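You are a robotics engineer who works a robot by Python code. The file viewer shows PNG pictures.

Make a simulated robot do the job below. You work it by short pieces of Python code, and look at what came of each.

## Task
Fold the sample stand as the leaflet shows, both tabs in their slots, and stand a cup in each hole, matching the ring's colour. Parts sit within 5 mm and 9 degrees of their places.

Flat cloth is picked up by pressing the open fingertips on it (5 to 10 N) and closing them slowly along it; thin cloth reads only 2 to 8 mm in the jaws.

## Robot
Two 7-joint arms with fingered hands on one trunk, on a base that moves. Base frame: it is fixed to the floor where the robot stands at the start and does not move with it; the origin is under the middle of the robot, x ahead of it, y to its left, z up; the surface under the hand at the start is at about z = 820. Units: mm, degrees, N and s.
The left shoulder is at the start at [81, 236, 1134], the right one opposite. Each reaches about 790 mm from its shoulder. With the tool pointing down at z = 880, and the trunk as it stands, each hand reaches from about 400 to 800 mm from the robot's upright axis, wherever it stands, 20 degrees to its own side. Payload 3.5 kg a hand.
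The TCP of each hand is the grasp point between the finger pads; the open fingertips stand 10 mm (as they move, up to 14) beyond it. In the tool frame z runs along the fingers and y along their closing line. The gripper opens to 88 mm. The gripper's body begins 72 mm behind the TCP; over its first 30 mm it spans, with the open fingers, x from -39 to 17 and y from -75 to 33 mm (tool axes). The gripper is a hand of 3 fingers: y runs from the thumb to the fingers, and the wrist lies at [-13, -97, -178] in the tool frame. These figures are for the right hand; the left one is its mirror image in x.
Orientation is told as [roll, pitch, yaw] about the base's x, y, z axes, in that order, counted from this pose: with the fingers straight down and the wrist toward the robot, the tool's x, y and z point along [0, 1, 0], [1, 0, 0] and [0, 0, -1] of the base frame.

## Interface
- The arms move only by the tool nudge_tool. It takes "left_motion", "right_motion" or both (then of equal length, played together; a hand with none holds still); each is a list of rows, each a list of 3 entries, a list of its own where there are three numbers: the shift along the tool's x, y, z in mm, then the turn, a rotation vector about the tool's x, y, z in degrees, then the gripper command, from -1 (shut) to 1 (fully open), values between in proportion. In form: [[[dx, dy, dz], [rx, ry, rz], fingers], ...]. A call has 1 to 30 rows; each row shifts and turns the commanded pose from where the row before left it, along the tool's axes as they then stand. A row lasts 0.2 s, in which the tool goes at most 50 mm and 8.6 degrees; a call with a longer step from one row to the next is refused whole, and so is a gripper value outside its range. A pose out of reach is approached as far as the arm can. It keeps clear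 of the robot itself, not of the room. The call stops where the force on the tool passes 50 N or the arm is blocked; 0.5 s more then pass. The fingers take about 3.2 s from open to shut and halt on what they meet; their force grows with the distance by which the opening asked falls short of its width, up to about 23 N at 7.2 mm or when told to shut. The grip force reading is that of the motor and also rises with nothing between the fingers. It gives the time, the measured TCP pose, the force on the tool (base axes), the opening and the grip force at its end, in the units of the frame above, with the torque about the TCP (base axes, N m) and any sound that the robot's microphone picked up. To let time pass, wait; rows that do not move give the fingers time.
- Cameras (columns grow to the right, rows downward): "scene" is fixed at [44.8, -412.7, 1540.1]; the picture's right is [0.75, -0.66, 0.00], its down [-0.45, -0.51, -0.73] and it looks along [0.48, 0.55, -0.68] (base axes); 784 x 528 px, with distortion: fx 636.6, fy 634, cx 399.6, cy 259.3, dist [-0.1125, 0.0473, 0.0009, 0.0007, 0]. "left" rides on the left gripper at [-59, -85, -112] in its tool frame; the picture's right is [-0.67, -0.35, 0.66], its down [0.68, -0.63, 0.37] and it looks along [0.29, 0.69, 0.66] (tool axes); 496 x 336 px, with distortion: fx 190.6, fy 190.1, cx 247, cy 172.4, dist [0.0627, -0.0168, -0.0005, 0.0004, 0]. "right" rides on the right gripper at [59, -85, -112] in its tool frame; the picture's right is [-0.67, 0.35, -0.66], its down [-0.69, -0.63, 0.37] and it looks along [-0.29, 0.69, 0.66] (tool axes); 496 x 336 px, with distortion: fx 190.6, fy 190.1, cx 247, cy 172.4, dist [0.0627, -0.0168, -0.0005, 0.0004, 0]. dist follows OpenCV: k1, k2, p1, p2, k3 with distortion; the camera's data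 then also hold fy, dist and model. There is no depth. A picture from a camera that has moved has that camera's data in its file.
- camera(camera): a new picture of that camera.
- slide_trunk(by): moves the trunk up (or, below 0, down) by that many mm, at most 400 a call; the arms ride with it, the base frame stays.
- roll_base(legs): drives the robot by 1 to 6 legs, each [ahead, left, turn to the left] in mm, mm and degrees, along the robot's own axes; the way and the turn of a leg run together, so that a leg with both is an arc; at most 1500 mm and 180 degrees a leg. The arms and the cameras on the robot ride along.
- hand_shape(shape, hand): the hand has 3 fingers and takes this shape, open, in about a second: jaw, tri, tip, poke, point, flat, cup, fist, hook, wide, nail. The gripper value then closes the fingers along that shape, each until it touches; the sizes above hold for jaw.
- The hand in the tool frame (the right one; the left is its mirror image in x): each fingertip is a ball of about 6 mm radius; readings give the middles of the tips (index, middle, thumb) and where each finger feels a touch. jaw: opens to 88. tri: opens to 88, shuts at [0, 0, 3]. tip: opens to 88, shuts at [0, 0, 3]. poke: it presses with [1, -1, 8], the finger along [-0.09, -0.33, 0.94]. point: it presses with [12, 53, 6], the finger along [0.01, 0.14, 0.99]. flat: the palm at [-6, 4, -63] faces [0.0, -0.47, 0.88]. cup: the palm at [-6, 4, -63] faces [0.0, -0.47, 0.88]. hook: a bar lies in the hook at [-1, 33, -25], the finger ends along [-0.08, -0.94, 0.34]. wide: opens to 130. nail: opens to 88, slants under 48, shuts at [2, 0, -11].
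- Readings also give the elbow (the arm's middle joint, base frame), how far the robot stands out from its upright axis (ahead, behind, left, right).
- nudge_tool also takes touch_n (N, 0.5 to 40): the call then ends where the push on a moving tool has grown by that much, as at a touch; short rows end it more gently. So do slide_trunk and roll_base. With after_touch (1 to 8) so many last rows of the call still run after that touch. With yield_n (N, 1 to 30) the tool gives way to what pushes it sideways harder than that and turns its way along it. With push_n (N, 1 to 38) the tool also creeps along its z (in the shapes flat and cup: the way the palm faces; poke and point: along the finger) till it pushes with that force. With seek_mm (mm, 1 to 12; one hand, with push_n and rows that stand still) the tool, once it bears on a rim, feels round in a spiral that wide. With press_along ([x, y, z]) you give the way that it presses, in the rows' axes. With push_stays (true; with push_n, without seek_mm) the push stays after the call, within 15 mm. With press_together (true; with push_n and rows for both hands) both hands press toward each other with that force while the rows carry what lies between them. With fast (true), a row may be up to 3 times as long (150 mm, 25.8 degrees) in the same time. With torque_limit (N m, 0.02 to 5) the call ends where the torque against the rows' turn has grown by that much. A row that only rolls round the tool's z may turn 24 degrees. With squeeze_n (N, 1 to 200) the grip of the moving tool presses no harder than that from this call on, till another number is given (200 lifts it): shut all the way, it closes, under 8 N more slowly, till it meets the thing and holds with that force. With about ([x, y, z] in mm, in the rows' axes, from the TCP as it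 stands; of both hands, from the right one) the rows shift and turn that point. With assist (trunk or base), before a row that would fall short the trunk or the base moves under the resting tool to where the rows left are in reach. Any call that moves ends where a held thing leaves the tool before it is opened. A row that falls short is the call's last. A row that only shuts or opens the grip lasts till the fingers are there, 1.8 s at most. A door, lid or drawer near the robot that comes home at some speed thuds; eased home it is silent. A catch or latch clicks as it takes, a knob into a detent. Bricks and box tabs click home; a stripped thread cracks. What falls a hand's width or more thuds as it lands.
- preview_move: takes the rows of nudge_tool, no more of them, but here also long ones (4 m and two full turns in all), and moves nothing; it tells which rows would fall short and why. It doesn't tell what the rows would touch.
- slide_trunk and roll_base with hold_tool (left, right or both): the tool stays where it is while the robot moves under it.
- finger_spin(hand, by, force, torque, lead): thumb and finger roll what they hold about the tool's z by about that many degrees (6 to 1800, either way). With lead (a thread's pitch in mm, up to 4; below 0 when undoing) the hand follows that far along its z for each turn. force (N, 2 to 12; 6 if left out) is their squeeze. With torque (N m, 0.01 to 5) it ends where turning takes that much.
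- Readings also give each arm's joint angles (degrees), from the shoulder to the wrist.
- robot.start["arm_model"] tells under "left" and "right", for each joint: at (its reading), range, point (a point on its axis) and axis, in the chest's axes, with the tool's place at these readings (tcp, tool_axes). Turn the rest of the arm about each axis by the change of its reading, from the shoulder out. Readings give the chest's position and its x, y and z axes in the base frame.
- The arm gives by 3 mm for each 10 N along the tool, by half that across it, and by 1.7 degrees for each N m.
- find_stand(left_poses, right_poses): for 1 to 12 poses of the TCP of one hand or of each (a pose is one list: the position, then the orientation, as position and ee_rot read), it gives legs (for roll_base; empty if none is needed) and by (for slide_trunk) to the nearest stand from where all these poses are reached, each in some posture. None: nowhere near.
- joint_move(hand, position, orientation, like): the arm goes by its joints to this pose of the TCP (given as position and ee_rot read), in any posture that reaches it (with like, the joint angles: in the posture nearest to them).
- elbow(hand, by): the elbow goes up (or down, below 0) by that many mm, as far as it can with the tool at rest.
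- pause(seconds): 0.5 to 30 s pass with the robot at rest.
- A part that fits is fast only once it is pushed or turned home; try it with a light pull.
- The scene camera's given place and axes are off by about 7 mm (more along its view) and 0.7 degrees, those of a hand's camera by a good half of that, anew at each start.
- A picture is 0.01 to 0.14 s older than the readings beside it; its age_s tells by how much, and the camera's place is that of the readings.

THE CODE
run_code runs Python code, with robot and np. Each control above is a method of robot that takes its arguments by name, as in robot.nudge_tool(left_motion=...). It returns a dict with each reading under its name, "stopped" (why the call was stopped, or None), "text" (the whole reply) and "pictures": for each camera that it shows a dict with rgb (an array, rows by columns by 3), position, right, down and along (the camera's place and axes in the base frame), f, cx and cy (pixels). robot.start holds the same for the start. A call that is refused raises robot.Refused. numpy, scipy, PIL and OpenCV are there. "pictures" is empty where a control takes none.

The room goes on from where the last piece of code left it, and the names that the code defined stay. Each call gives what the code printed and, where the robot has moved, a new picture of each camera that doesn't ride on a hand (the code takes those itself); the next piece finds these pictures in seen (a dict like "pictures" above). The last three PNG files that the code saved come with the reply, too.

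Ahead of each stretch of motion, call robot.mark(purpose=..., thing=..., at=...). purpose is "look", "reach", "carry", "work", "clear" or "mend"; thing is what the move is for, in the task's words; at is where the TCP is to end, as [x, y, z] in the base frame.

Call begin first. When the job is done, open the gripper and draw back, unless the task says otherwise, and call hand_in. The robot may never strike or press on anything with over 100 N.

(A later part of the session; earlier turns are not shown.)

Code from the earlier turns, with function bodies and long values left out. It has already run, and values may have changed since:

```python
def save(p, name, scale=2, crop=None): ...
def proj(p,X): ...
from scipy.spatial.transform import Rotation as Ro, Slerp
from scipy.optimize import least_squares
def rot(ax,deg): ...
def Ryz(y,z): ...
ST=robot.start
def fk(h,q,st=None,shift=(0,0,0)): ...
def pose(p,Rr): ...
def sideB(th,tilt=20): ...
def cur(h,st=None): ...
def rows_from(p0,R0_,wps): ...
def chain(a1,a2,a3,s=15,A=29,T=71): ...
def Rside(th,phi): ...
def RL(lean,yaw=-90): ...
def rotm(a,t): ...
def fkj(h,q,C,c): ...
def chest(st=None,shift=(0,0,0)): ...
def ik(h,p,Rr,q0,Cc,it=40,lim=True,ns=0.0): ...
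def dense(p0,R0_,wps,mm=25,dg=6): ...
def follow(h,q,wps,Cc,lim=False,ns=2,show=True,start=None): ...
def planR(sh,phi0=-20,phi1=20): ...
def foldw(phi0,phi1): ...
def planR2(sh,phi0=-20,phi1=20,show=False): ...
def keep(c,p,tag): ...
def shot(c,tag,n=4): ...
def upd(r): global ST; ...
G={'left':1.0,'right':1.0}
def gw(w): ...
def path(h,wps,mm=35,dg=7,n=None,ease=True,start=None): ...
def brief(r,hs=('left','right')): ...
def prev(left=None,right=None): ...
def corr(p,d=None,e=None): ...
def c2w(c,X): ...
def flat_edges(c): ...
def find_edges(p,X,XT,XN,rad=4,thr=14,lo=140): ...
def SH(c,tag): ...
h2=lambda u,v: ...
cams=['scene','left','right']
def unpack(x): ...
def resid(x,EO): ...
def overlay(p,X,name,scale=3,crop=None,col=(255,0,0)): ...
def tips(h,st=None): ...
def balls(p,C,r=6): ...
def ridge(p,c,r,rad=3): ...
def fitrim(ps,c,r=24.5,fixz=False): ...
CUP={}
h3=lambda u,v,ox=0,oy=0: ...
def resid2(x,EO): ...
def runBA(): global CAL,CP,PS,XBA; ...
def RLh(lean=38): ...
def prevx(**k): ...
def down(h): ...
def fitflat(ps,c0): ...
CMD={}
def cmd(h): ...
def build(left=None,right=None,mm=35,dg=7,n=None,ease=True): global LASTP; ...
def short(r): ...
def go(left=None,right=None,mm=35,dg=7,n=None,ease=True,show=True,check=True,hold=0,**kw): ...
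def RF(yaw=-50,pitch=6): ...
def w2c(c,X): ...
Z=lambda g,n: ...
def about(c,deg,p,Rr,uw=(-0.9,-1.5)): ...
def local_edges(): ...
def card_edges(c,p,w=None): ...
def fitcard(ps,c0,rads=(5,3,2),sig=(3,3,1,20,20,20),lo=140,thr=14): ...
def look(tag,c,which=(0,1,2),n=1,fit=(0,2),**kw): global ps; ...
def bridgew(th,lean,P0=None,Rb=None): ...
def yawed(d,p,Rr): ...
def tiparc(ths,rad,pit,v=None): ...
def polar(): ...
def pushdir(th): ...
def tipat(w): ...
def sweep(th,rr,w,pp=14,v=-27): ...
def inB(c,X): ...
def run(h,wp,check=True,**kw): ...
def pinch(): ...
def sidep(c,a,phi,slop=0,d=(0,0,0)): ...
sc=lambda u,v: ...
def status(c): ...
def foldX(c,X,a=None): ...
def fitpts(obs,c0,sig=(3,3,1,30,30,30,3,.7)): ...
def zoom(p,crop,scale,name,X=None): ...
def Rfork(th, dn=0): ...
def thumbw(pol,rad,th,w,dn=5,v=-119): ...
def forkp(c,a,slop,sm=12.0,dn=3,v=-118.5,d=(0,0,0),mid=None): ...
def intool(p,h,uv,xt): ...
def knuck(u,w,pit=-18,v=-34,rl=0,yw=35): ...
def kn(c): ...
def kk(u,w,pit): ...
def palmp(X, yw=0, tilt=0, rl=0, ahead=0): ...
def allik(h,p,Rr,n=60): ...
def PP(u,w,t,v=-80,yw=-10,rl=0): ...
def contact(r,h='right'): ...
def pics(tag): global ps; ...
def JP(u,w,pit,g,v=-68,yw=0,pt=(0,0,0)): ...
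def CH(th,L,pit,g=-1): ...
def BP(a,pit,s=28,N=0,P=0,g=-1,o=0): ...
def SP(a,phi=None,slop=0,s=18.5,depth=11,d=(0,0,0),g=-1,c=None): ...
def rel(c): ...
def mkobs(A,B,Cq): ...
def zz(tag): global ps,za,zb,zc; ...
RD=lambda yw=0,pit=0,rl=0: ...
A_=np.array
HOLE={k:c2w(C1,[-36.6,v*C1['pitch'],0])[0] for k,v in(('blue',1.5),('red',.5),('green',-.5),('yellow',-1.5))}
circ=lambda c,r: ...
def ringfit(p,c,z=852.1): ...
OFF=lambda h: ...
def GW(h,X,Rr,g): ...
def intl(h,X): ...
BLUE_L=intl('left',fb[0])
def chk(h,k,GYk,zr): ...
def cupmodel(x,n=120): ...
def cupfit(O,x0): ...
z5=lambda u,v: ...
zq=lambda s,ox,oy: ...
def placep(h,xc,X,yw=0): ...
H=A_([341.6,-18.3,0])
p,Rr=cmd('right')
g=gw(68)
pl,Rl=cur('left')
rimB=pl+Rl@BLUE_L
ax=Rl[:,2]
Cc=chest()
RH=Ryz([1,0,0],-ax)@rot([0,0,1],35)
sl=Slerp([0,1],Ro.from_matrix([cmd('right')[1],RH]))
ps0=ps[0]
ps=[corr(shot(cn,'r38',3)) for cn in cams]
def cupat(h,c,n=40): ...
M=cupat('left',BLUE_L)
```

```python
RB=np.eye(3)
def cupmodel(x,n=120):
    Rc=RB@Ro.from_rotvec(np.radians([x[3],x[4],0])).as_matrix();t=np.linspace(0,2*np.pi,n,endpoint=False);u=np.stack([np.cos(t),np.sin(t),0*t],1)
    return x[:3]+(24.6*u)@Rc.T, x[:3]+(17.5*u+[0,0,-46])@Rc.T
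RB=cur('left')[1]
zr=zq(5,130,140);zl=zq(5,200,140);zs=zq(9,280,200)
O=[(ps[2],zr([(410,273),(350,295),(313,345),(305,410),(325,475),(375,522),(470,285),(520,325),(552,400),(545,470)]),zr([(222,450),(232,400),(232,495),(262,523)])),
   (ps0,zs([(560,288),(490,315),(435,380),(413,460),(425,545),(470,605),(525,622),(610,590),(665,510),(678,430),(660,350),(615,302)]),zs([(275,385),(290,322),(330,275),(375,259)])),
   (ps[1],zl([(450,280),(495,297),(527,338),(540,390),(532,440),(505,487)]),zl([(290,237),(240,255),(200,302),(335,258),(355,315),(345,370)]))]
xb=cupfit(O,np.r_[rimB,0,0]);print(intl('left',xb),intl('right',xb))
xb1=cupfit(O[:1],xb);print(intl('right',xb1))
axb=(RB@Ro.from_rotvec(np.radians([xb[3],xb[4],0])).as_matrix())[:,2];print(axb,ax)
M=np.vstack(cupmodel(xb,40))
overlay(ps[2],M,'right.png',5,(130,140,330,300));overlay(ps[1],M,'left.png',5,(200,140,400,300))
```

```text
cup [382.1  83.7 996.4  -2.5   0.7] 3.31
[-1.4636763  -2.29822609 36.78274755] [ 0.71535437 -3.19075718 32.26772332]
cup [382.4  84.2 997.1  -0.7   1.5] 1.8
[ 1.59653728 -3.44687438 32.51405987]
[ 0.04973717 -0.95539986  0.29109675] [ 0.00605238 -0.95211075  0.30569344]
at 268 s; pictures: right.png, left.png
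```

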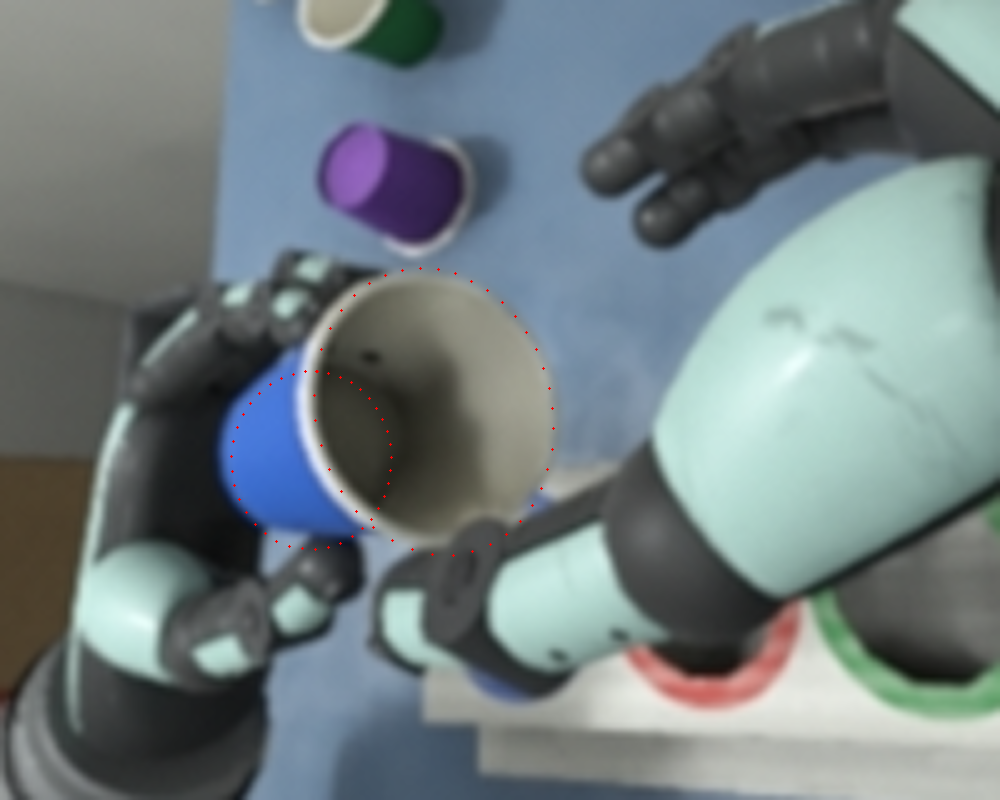

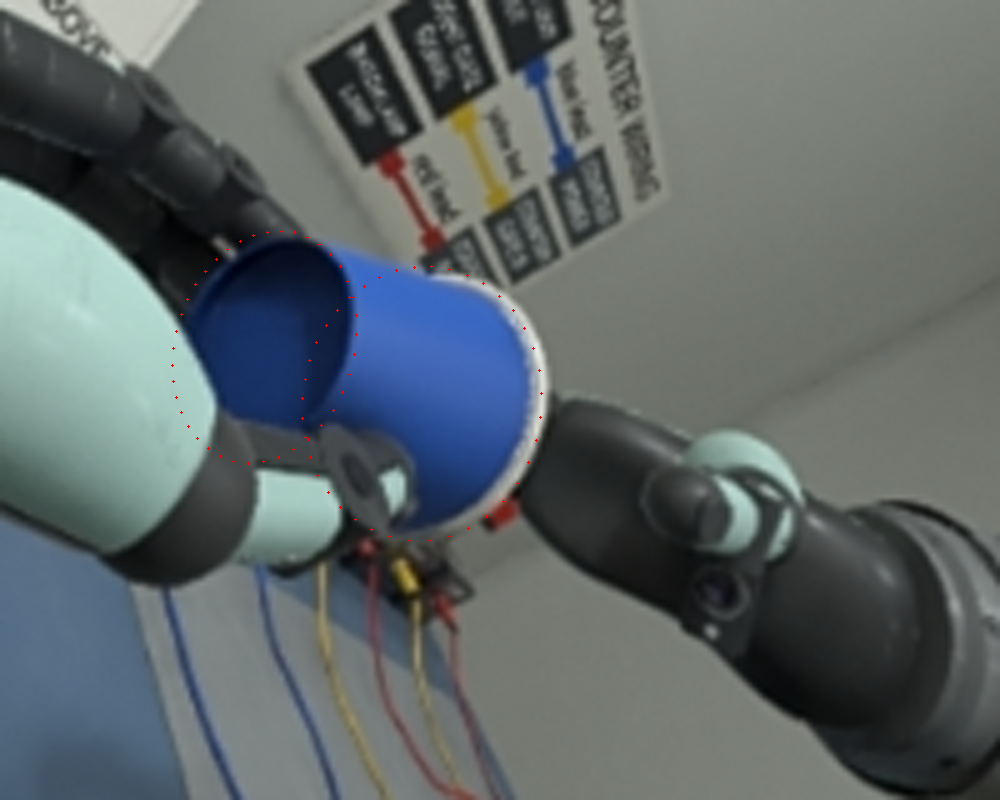

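```python
p,Rr=cmd('right')
p2=p+Rr@[2.3,-2.3,34.8]
r=go(right=[(p2,Rr,gw(60))],mm=11,show=False)
print(intl('right',xb))
r=upd(robot.nudge_tool(right_motion=Z(-1,3),squeeze_n=2.5));G['right']=-1;brief(r)
if r['right_gripper_force']>1.5 and r['right_width']>30:
    pl,Rl=cmd('left');g=gw(66)
    robot.mark(purpose='clear',thing='blue cup (left hand)',at=(pl-45*Rl[:,2]).round().tolist())
    r=run('left',[(pl,Rl,g)]+[(pl-d*Rl[:,2],Rl,g) for d in(8,24,40,48)]);brief(r,['right'])
ps=[corr(shot(cn,'r39',3)) for cn in cams]
RB=cur('right')[1]@rot([1,0,0],180)
x0=np.r_[cur('right')[0]+cur('right')[1]@[-1.2,-1,-2.5],0,0];M=np.vstack(cupmodel(x0,40))
overlay(ps[2],M,'right.png',5,(130,140,330,300));overlay(ps[1],M,'left.png',5,(200,140,400,300));overlay(ps[0],M,'scene.png',9,(280,200,390,290))
```

```text
[-0.66834155 -1.21792267 -2.46285851]
left [384.1, 118.2, 983.9] [-107.8, 0.2, 0.3] F [-0.6, -0.6, -0.1] T [0.02, -0.01, -0.03] w 31.2 gf 3.0 
   tips [[-6.4, 19.8, 3.1], [10.0, 18.6, 3.3], [1.8, -23.8, 2.3]] q [13.8, 32.3, -12.2, 111.1, 131.2, -28.5, 24.2]
right [383.6, 86.2, 995.4] [68.9, 33.1, -11.8] F [0.7, 0.6, -0.3] T [-0.02, -0.05, -0.03] w 37.1 gf 2.3 
   tips [[5.3, 23.8, 3.1], [-9.3, 24.9, 3.6], [0.1, -26.0, 3.5]] q [81.3, 44.8, -69.7, 117.0, -152.1, 55.8, -36.8]
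t 271.1 stopped None {'left_mean force': [-0.12, -0.22, 0.19], 'left_touch': [[-4.4, 15.4, 2.9], [6.7, 14.4, 3.4], [1.2, -17.8, 3.2]], 'right_mean force': [0.07, 0.1, 0.22], 'right_touch': [[3.0, 21.0, 0.5], [-7.5, 20.0, 2.4], [0.7, -23.0, -3.3]], "right joints allow a turn about the tool's z of": [360.0, -10.0]}
left [384.6, 162.2, 970.5] [-107.8, 0.2, 0.3] F [-0.1, 0.5, -0.9] T [0.04, 0.0, 0.0] w 66.1 gf 0.0 
   tips [[-5.3, 39.4, 3.1], [8.6, 39.3, 3.0], [0.2, -40.3, 2.9]] q [11.0, 32.0, -5.3, 106.6, 139.4, -39.1, 22.6]
t 273.7 stopped None {'right_touch': [[3.7, 20.1, 2.3], [-7.9, 20.4, 1.8], [-0.4, -21.3, -0.3]], "left joints allow a turn about the tool's z of": [70.0, -110.0]}
right [383.6, 86.1, 995.4] [68.9, 33.1, -11.8] F [-0.7, -0.1, -0.3] T [-0.05, -0.02, 0.0] w 37.2 gf 2.6 
   tips [[5.0, 23.3, 2.5], [-9.0, 24.5, 3.3], [-0.2, -26.3, 1.3]] q [81.3, 44.9, -69.7, 117.0, -152.1, 55.8, -36.8]
t 273.7 stopped None {'right_touch': [[3.7, 20.1, 2.3], [-7.9, 20.4, 1.8], [-0.4, -21.3, -0.3]], "left joints allow a turn about the tool's z of": [70.0, -110.0]}
at 274 s; pictures: scene, right.png, left.png, scene.png
```

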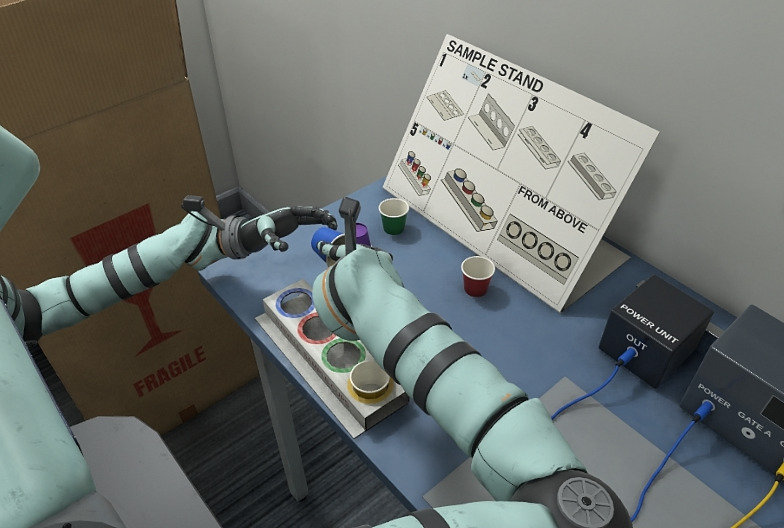

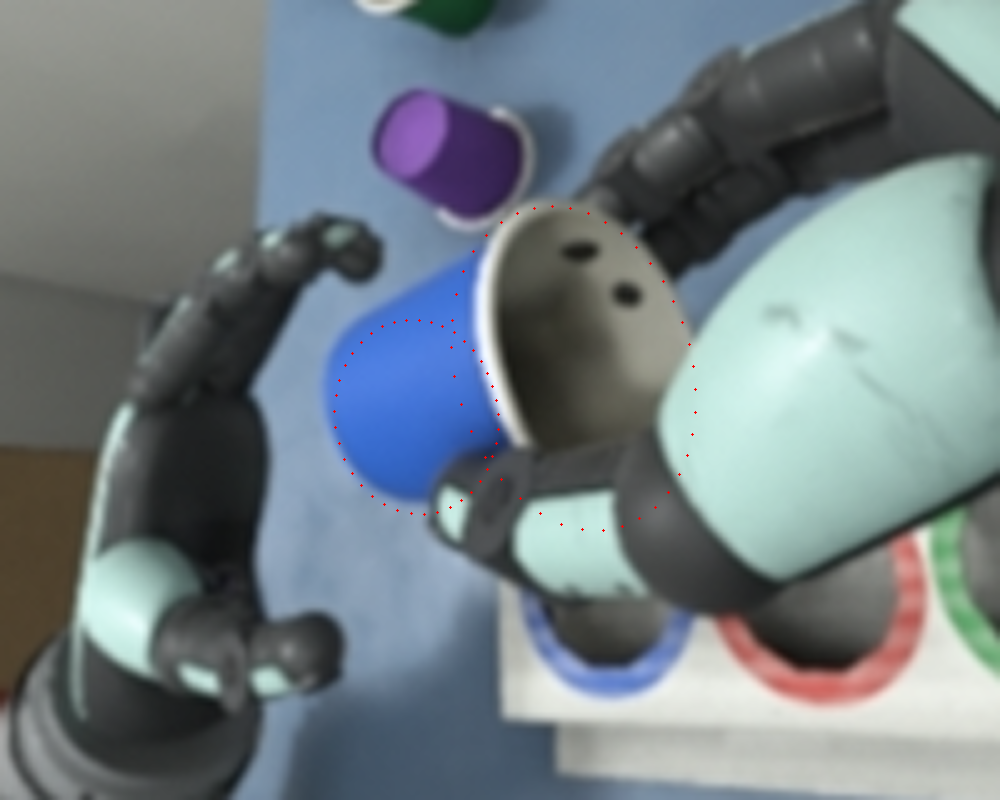

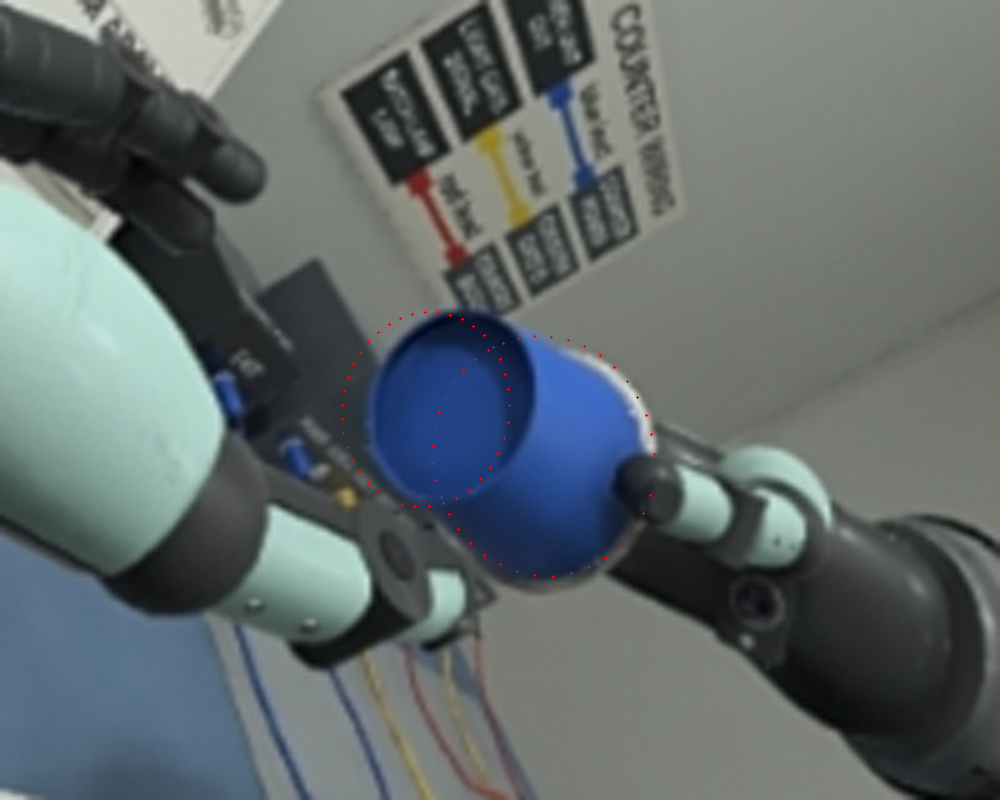

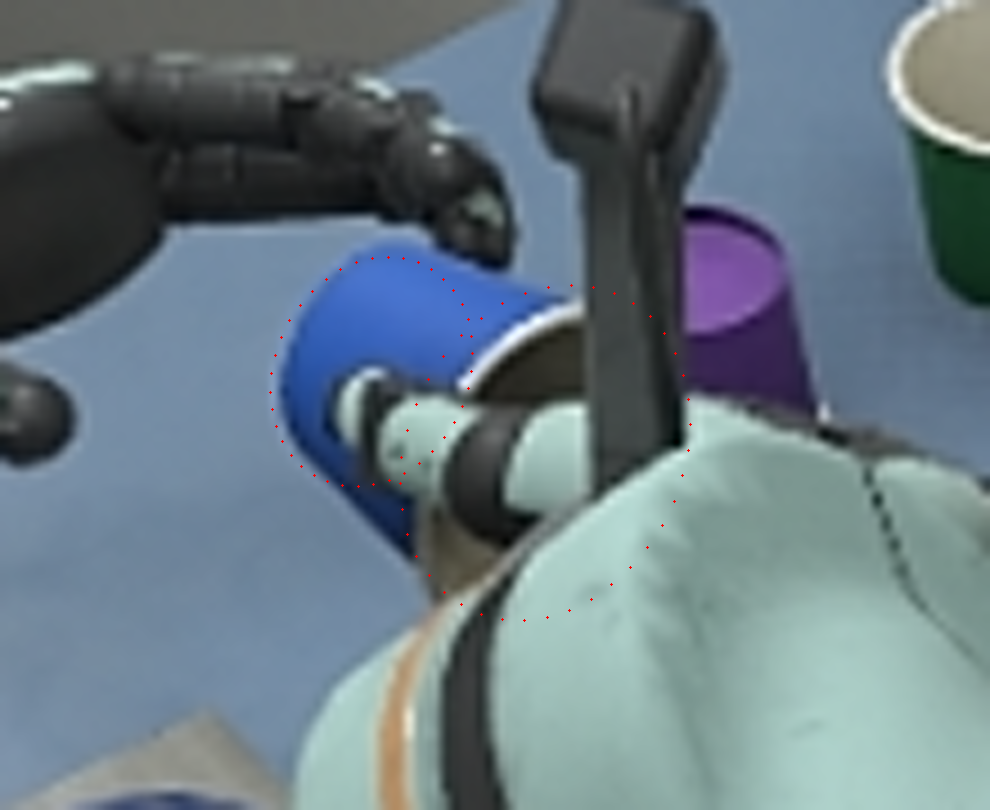

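```python
def cupmodel(x,n=120):
    Rc=RB@Ro.from_rotvec(np.radians([x[3],x[4],0])).as_matrix();t=np.linspace(0,2*np.pi,n,endpoint=False);e=x[5]/100;u=np.stack([(1+e)*np.cos(t),(1-e)*np.sin(t),0*t],1)
    return x[:3]+(24.6*u)@Rc.T, x[:3]+(17.0*u+[0,0,-46])@Rc.T
def cupfit(O,x0):
    def f(x):
        A,B=cupmodel(x,720);out=[]
        for p,rim,bot in O:
            for M,P in((A,rim),(B,bot)):
                q=proj(p,M);tn=np.roll(q,-1,0)-np.roll(q,1,0);tn/=np.linalg.norm(tn,axis=1)[:,None]
                for uv in P:
                    k=np.argmin(np.linalg.norm(q-uv,axis=1));d=q[k]-uv;out.append(d[0]*tn[k,1]-d[1]*tn[k,0])
        return np.r_[out,(x-x0)/[5,5,4,15,15,5]]
    s=least_squares(f,x0+.01);print('cup',s.x.round(1),np.abs(s.fun).max().round(2));return s.x
O=[(ps[2],zr([(545,205),(505,228),(487,275),(487,330),(498,390),(520,440),(590,212),(640,255),(680,315)]),zr([(325,390),(335,345),(335,445),(365,485),(405,500)])),
   (ps[0],zs([(570,312),(515,335),(468,380),(420,530)]),zs([(280,385),(297,320),(340,265),(385,243),(290,435)])),
   (ps[1],zl([(585,358),(620,385),(643,425),(630,535),(590,572),(545,585),(505,575)]),zl([(465,310),(410,335),(372,395),(378,460),(425,503),(490,485),(530,420),(530,355)]))]
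xb=cupfit(O,np.r_[x0,3]);
def inhand(h,x):
    p,Rr=cur(h);return Rr.T@(x[:3]-p),Rr.T@(RB@Ro.from_rotvec(np.radians([x[3],x[4],0])).as_matrix())[:,2]
cB,aB=inhand('right',xb);print(cB,aB)
def upright(h,c,a,X,yw,o=None):
    R1=RD(yw);D=Ro.align_vectors([[0,0,1]],[R1@a])[0].as_matrix();R2=D@R1
    return (A_(X,float)-R2@c+(OFF(h) if o is None else o),R2,-1)
HB=A_([350.5,167.3,0])
w=upright('right',cB,aB,HB+[0,0,912],20,0*HB)
pr,Rr=cmd('right');pl,Rl=cmd('left');sr=Slerp([0,1],Ro.from_matrix([Rr,w[1]]));g=gw(68)
WR=[(A_([370,100,960.]),sr(.5).as_matrix(),-1),w]
WL=[(A_([460,235,965.]),RD(-5,0,-70),g),(A_([570,235,925.]),RD(-12,0,-18),g),(A_([596.3,230.7,897.]),RD(-15),g)]
print(follow('left',ST['left_joint angles'],[w_[:2] for w_ in WL]+[(A_([345,43,866.]),RD(-15))],chest(),ns=4)[1:])
robot.mark(purpose='carry',thing='blue cup',at=[351,167,866])
r=go(left=WL,right=WR,mm=28,dg=7.5,hold=1)
ps=[corr(shot(cn,'r40',3)) for cn in cams]
def cupnow(h,c,a,e=3):
    global RB
    p,Rr=cur(h);RB=Rr@rot([1,0,0],180);b=RB.T@Rr@a;return np.r_[p+Rr@c,-np.degrees(b[1]),np.degrees(b[0]),e]
x=cupnow('right',cB,aB,xb[5]);M=np.vstack(cupmodel(x,40));print(x)
print({k:ringfit(ps[2],HOLE[k]) for k in('blue',)},fitrim([ps[1]],CUP['green'][:3]+[0,0,.6],fixz=True))
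overlay(ps[2],np.vstack([M,circ(HB+[0,0,852.1],30)]),'right.png',5,(130,140,330,300));overlay(ps[1],np.vstack([circ(CUP['green'],24.5),balls(ps[1],tips('left'),5)]),'left.png',2)
```

```text
cup [381.8  80.6 994.7   4.9  -5.9   5.8] 2.05
[-2.96820989 -0.18230922 -5.04841357] [-0.10278932  0.08442155 -0.9911142 ]
[460. 235. 965.] [ 32.  56. -13.  89. 131. -55.  33.] 0.0 elb [ 99. 471. 980.] wr [ 378.  414. 1014.]
[570. 235. 925.] [ 66.  51. -40.  68.  96. -69.  34.] 0.0 elb [ 217.  407. 1058.] wr [ 489.  321. 1090.]
[596. 231. 897.] [ 71.  45. -47.  63.  80. -69.  33.] 0.0 elb [ 239.  373. 1061.] wr [ 506.  268. 1075.]
[345.  43. 866.] [  63.   40.  -61.  123.   66. -107.  105.] 0.0 elb [ 222.  363. 1007.] wr [ 255.   80. 1044.]
(np.float64(20.857222981060488), np.float64(0.002896137806055007))
left [595.2, 230.4, 895.7] [-0.1, 0.2, -15.0] F [0.2, -0.6, -0.1] T [0.03, -0.01, 0.01] w 67.9 gf 0.0 
   tips [[-5.0, 39.7, 2.5], [8.7, 39.7, 2.6], [0.2, -40.0, 3.4]] q [70.9, 45.9, -47.1, 65.3, 80.4, -69.6, 34.6]
right [349.7, 169.9, 906.0] [-5.9, -4.8, 20.4] F [0.1, -0.3, -0.5] T [-0.02, -0.01, -0.02] w 36.8 gf 2.7 
   tips [[5.0, 23.3, 2.5], [-9.0, 24.5, 3.3], [-0.3, -25.2, 2.6]] q [122.2, 7.2, -103.9, 90.6, -138.2, 73.4, -98.1]
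t 277.7 stopped None {'right_touch': [[3.4, 20.1, 2.6], [-8.4, 19.7, 2.2], [-0.1, -21.5, 0.1]], "left joints allow a turn about the tool's z of": [40.0, -80.0], "right joints allow a turn about the tool's z of": [0.0, -50.0]}
[349.96021274 167.40038447 911.29284401   4.83699837  -5.88939414   5.80509151]
{'blue': (array([349.97302154, 166.73717778]), np.float64(0.13755434516532355))} (array([596.1, 229.1, 866.3,  24.5]), [43], np.float64(0.08))
at 278 s; pictures: scene, right.png, left.png
```

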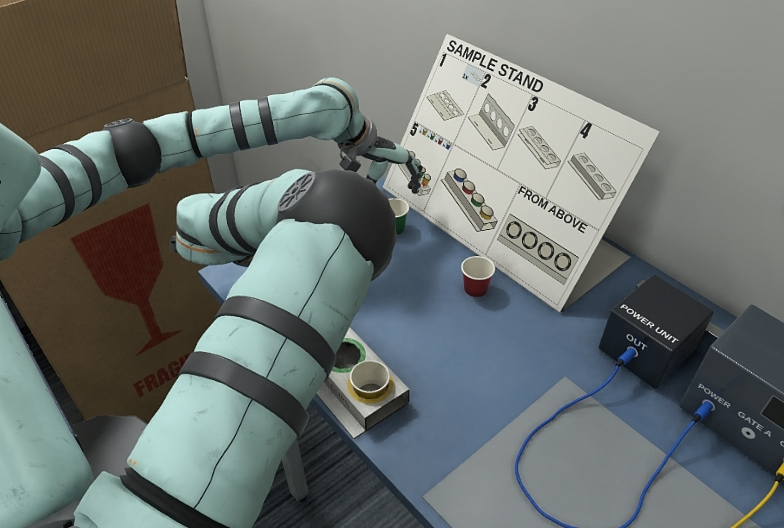

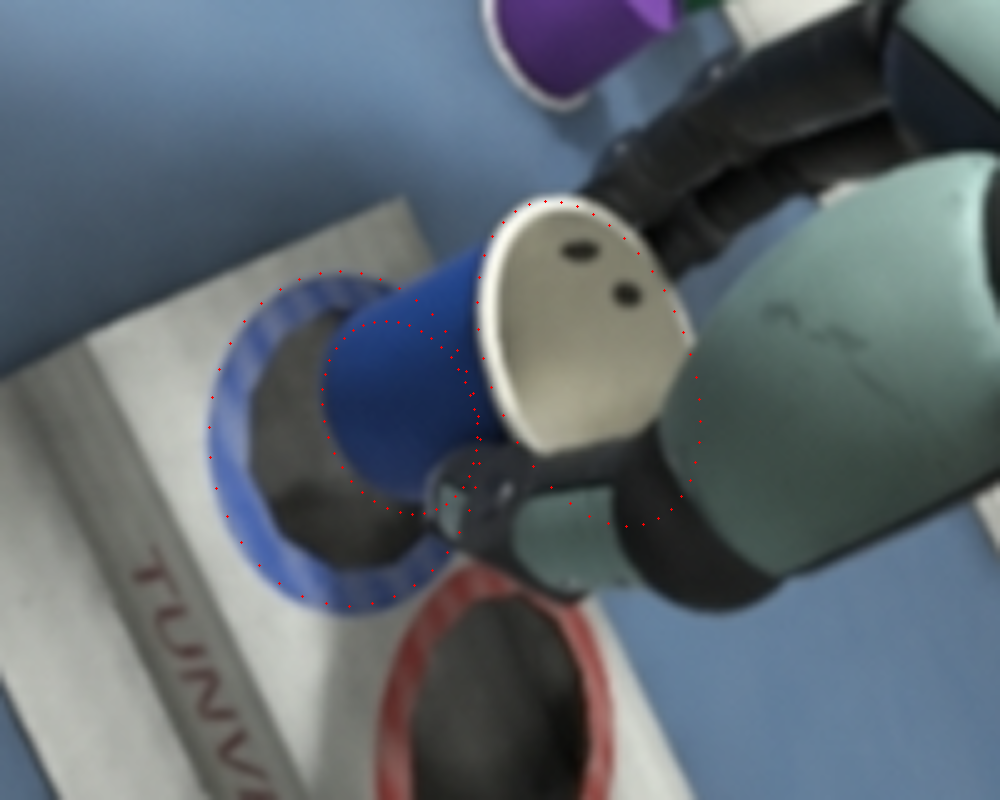

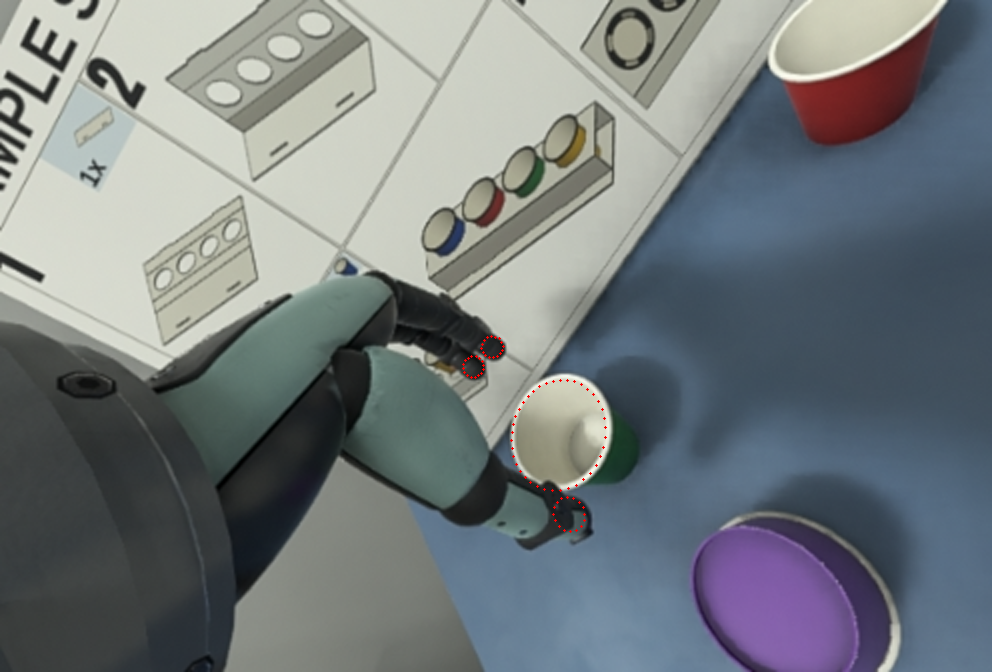

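```python
OFF=lambda h:0.5*(cmd(h)[0]-cur(h)[0])
wr=upright('right',cB,aB,[350.2,166.9,871.3],20)
wl=GW('left',[596.1,229.3,863.8],RD(-15),gw(60))
r=go(left=[wl],right=[wr],mm=8,hold=1)
x=cupnow('right',cB,aB,xb[5]);print(x,intl('left',[596.1,229.3,866.3]),tips('right').round(1))
ps=[corr(shot(cn,'r41',2)) for cn in cams]
overlay(ps[2],circ([350.2,166.9,852.1],30),'right.png',5,(130,140,330,300));save(ps[1],'left.png',5,(170,140,370,300))
```

```text
left [595.8, 228.4, 866.3] [-0.1, 0.2, -15.0] F [0.1, 0.5, -0.1] T [-0.04, -0.03, -0.02] w 60.0 gf 0.0 
   tips [[-5.0, 36.2, 3.6], [9.2, 35.9, 3.2], [-0.5, -35.9, 2.6]] q [68.8, 44.0, -47.7, 63.4, 77.5, -65.8, 33.1]
right [350.2, 168.9, 865.0] [-5.9, -4.8, 20.4] F [0.0, 0.5, 0.4] T [-0.01, 0.02, 0.03] w 36.8 gf 2.3 
   tips [[5.0, 23.3, 2.5], [-9.0, 24.5, 3.3], [-0.3, -25.2, 2.6]] q [118.2, 3.9, -107.1, 88.3, -142.1, 72.0, -94.5]
t 279.6 stopped None {'right_touch': [[3.2, 20.3, 2.0], [-7.3, 20.2, 2.3], [0.7, -22.1, 1.5]], "left joints allow a turn about the tool's z of": [40.0, -80.0], "right joints allow a turn about the tool's z of": [0.0, -50.0]}
[350.46021274 166.40038447 870.29284401   4.83699837  -5.88939414   5.80509151] [ 0.94697717  0.05684026 -0.0018512 ] [[370.6 181.5 864. ]
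 [376.5 168.8 864.7]
 [327.1 159.7 860.3]]
at 280 s; pictures: scene, right.png, left.png
```

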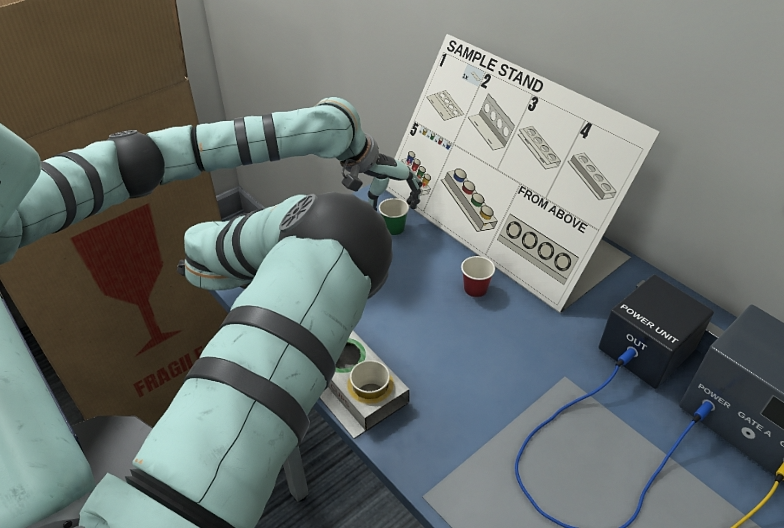

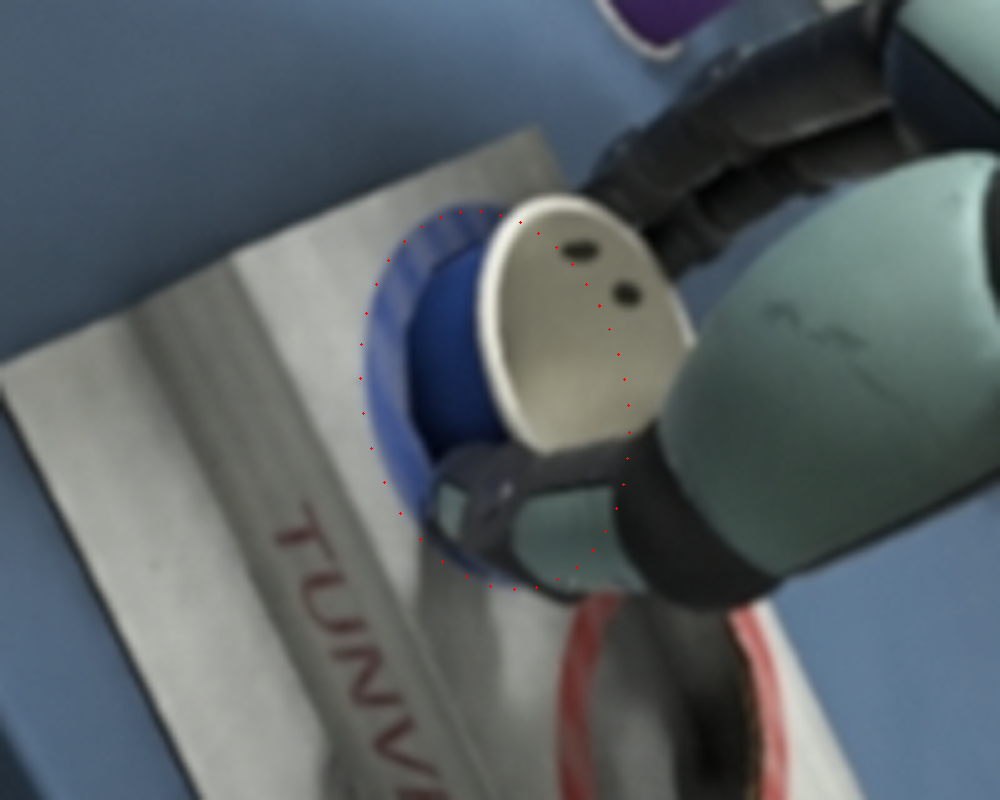

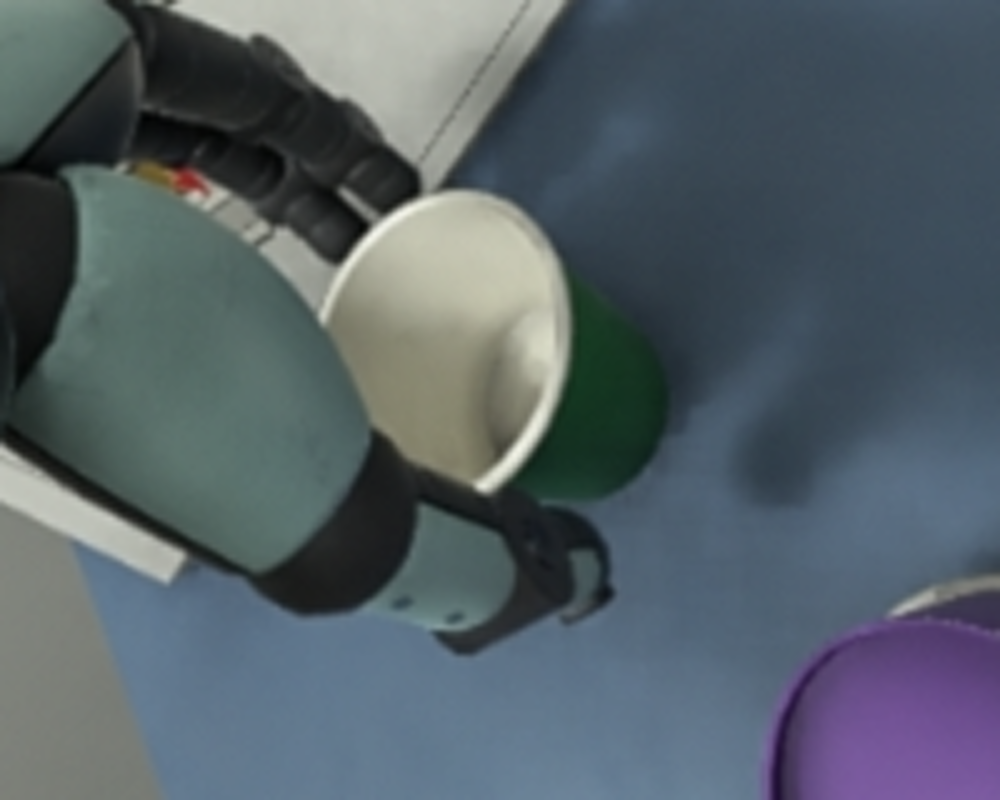

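```python
pl,Rl=cmd('left');pr,Rr=cmd('right');g=gw(68)
robot.mark(purpose='reach',thing='green cup',at=[596,229,864])
pl2=pl+[0,0,-2.5]
wl=[(pl2,Rl,gw(60)),(pl2,Rl,-1),(pl2,Rl,-1),(pl2,Rl,-1),(pl2,Rl,-1)]
wr=[(pr,Rr,g),(pr,Rr,g),(pr+[0,0,7],Rr,g),(pr+[0,-1,20],Rr,g),(pr+[2,-4,34],Rr,g)]
r=upd(robot.nudge_tool(left_motion=rows_from(pl,Rl,wl),right_motion=rows_from(pr,Rr,wr),squeeze_n=2.2));CMD['left']=wl[-1][:2];CMD['right']=wr[-1][:2];G.update(left=-1,right=g);brief(r)
ps=[corr(shot(cn,'r42',2)) for cn in cams]
print(fitrim([ps[2]],A_([350.2,166.9,869.3]),fixz=True),ringfit(ps[2],HOLE['red']))
save(ps[2],'right.png',2);save(ps[1],'left.png',5,(170,140,370,300))
```

```text
left [596.3, 228.9, 863.8] [-0.1, 0.2, -15.0] F [-1.4, -0.2, 0.1] T [0.04, 0.02, 0.02] w 40.4 gf 2.0 
   tips [[-4.9, 23.5, 4.0], [9.3, 25.8, 2.9], [-0.1, -28.8, 3.0]] q [68.7, 43.7, -47.7, 62.8, 77.4, -65.5, 32.6]
right [351.9, 165.4, 899.1] [-5.8, -4.8, 20.4] F [-0.1, 0.4, -0.5] T [0.03, 0.0, -0.02] w 66.9 gf 0.0 
   tips [[4.3, 39.1, 3.3], [-8.5, 40.2, 2.3], [0.0, -40.9, 2.0]] q [121.8, 7.2, -105.0, 91.1, -138.9, 72.7, -96.7]
t 281.8 stopped None {'left_touch': [[-3.9, 20.8, -0.1], [8.1, 20.2, 2.0], [0.0, -23.5, -1.3]], "left joints allow a turn about the tool's z of": [40.0, -80.0], "right joints allow a turn about the tool's z of": [10.0, -50.0]}
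(array([346.3, 167. , 869.3,  24.5]), [37], np.float64(0.09)) (array([343.10717467, 102.50120245]), np.float64(0.0836652330615896))
at 282 s; pictures: scene, right.png, left.png
```

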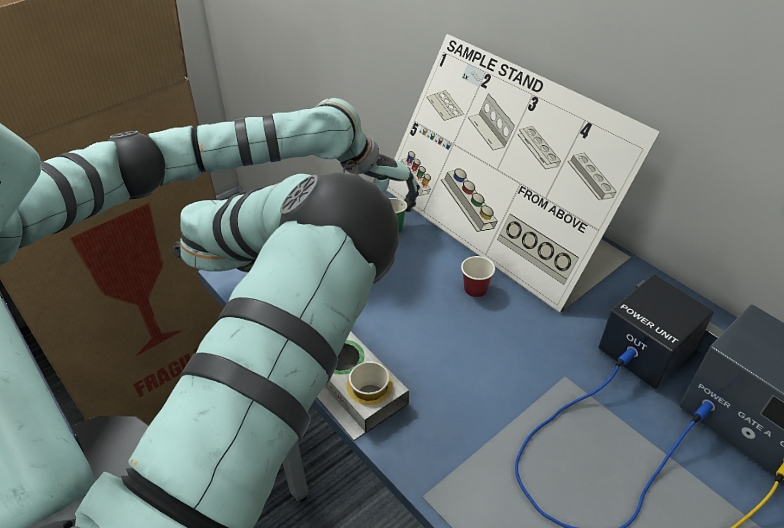

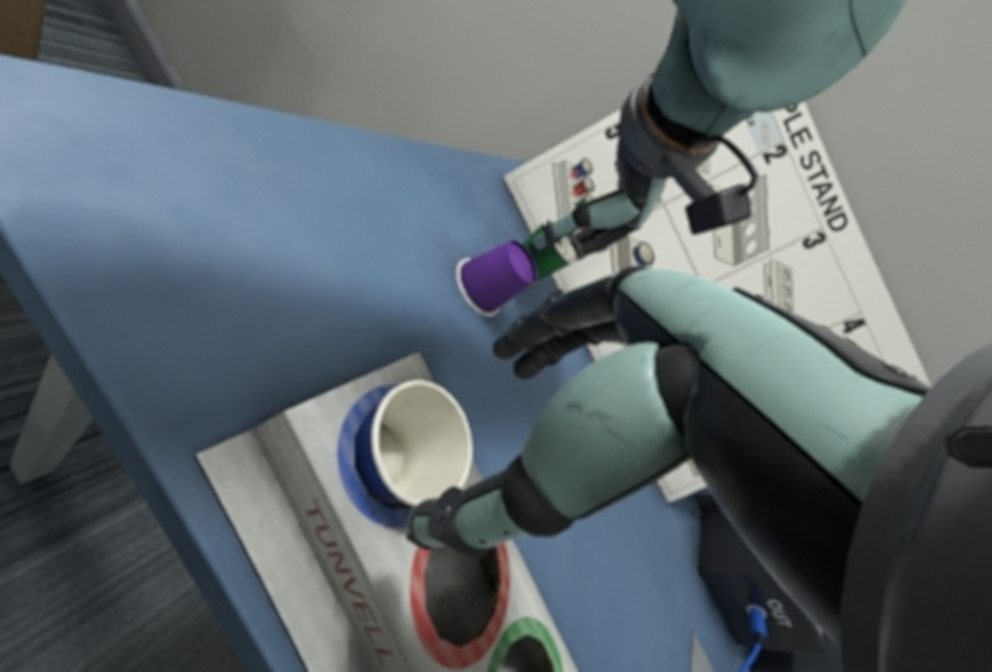

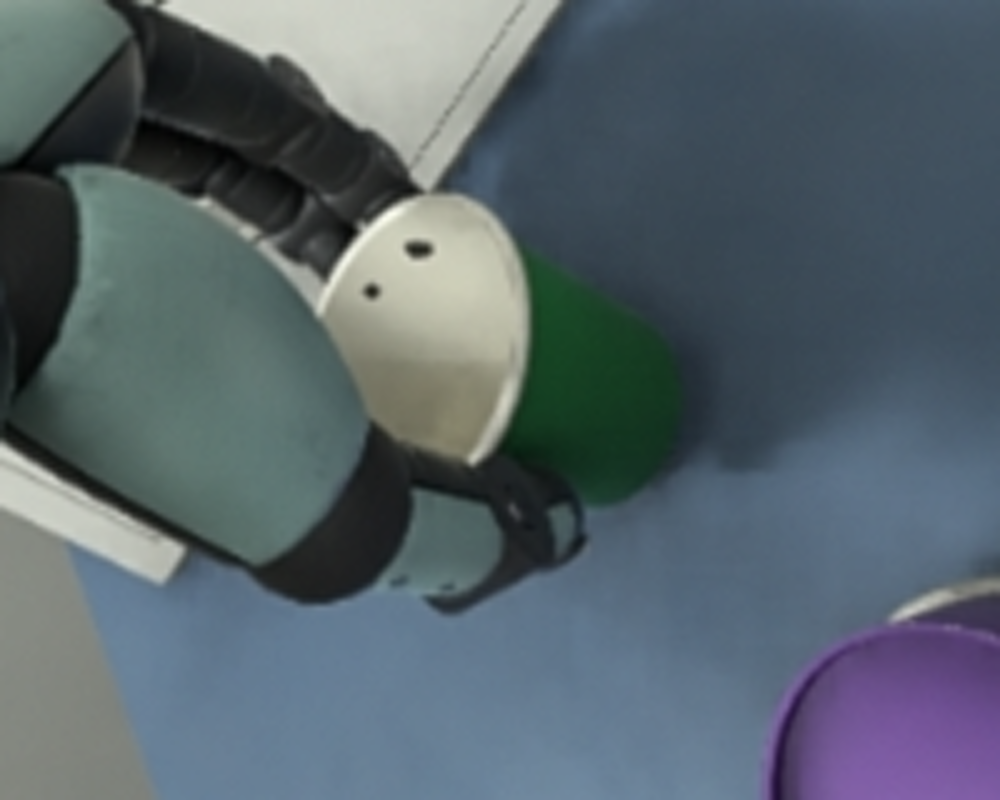

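```python
pl,Rl=cmd('left');pr,Rr=cmd('right')
WL=[(pl+[0,0,30],Rl,-1),(pl+[-35,-40,68],Rl,-1),(A_([385,62,930.]),Rl,-1),(A_([344,40,910.]),Rl,-1)]
WR=[(pr+[15,-50,40],Rr,g),(A_([440,-260,985.]),RD(15),1)]
robot.mark(purpose='carry',thing='green cup',at=[345,43,866])
r=go(left=WL,right=WR,mm=28,dg=7,hold=1)
ps=[corr(shot(cn,'r43',3)) for cn in cams]
print({k:(ringfit(ps[0],HOLE[k])[0].round(1),ringfit(ps[1],HOLE[k])[0].round(1),ringfit(ps[2],HOLE[k])[0].round(1)) for k in HOLE})
print(fitrim([ps[0],ps[1]],A_([341.9,-18.6,869.3])),fitrim([ps[0],ps[2]],A_([346.3,167,869.3])))
x=cupnow('left',A_([3,-1,-5.]),A_([.08,.05,-1]));M=np.vstack(cupmodel(x,40))
overlay(ps[1],M,'left.png',5,(170,140,370,300));overlay(ps[0],M,'scene.png',6,(250,270,420,440));save(ps[2],'right.png')
```

```text
left [343.5, 40.9, 908.2] [0.1, 0.0, -14.9] F [-1.3, 0.2, 0.4] T [0.01, 0.02, 0.02] w 37.8 gf 2.2 
   tips [[-4.8, 23.1, 3.5], [9.5, 24.1, 2.9], [-0.4, -27.6, 1.7]] q [73.4, 43.8, -64.0, 126.6, 76.0, -109.0, 112.6]
right [440.5, -261.1, 985.3] [0.0, -0.2, 15.0] F [0.0, -0.2, -0.3] T [0.02, -0.01, 0.02] w 84.5 gf 0.1 
   tips [[5.2, 49.1, 1.6], [-8.6, 50.1, 3.8], [1.0, -50.1, 0.0]] q [122.7, 82.4, -119.9, 113.2, -112.2, 42.6, -143.0]
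t 286.8 stopped None {'left_touch': [[-4.3, 19.1, 1.9], [8.5, 19.5, 1.7], [0.7, -22.5, 1.8]], "left joints allow a turn about the tool's z of": [160.0, -40.0], "right joints allow a turn about the tool's z of": [330.0, -10.0]}
{'blue': (array([354.6, 165.8]), array([348.5, 168. ]), array([351.4, 167. ])), 'red': (array([344. , 103.7]), array([343.5, 103.3]), array([348.3, 105. ])), 'green': (array([341.7,  41.3]), array([341.4,  41.4]), array([345.2,  43.1])), 'yellow': (array([339.8, -20.2]), array([338.8, -20.5]), array([345.8, -15.4]))}
(array([340.5, -18.5, 867.9,  24.7]), [12, 7], np.float64(0.05)) (array([347.9, 169.2, 869.3,  27.4]), [13, 0], np.float64(0.09))
at 287 s; pictures: scene, left.png, scene.png, right.png
```

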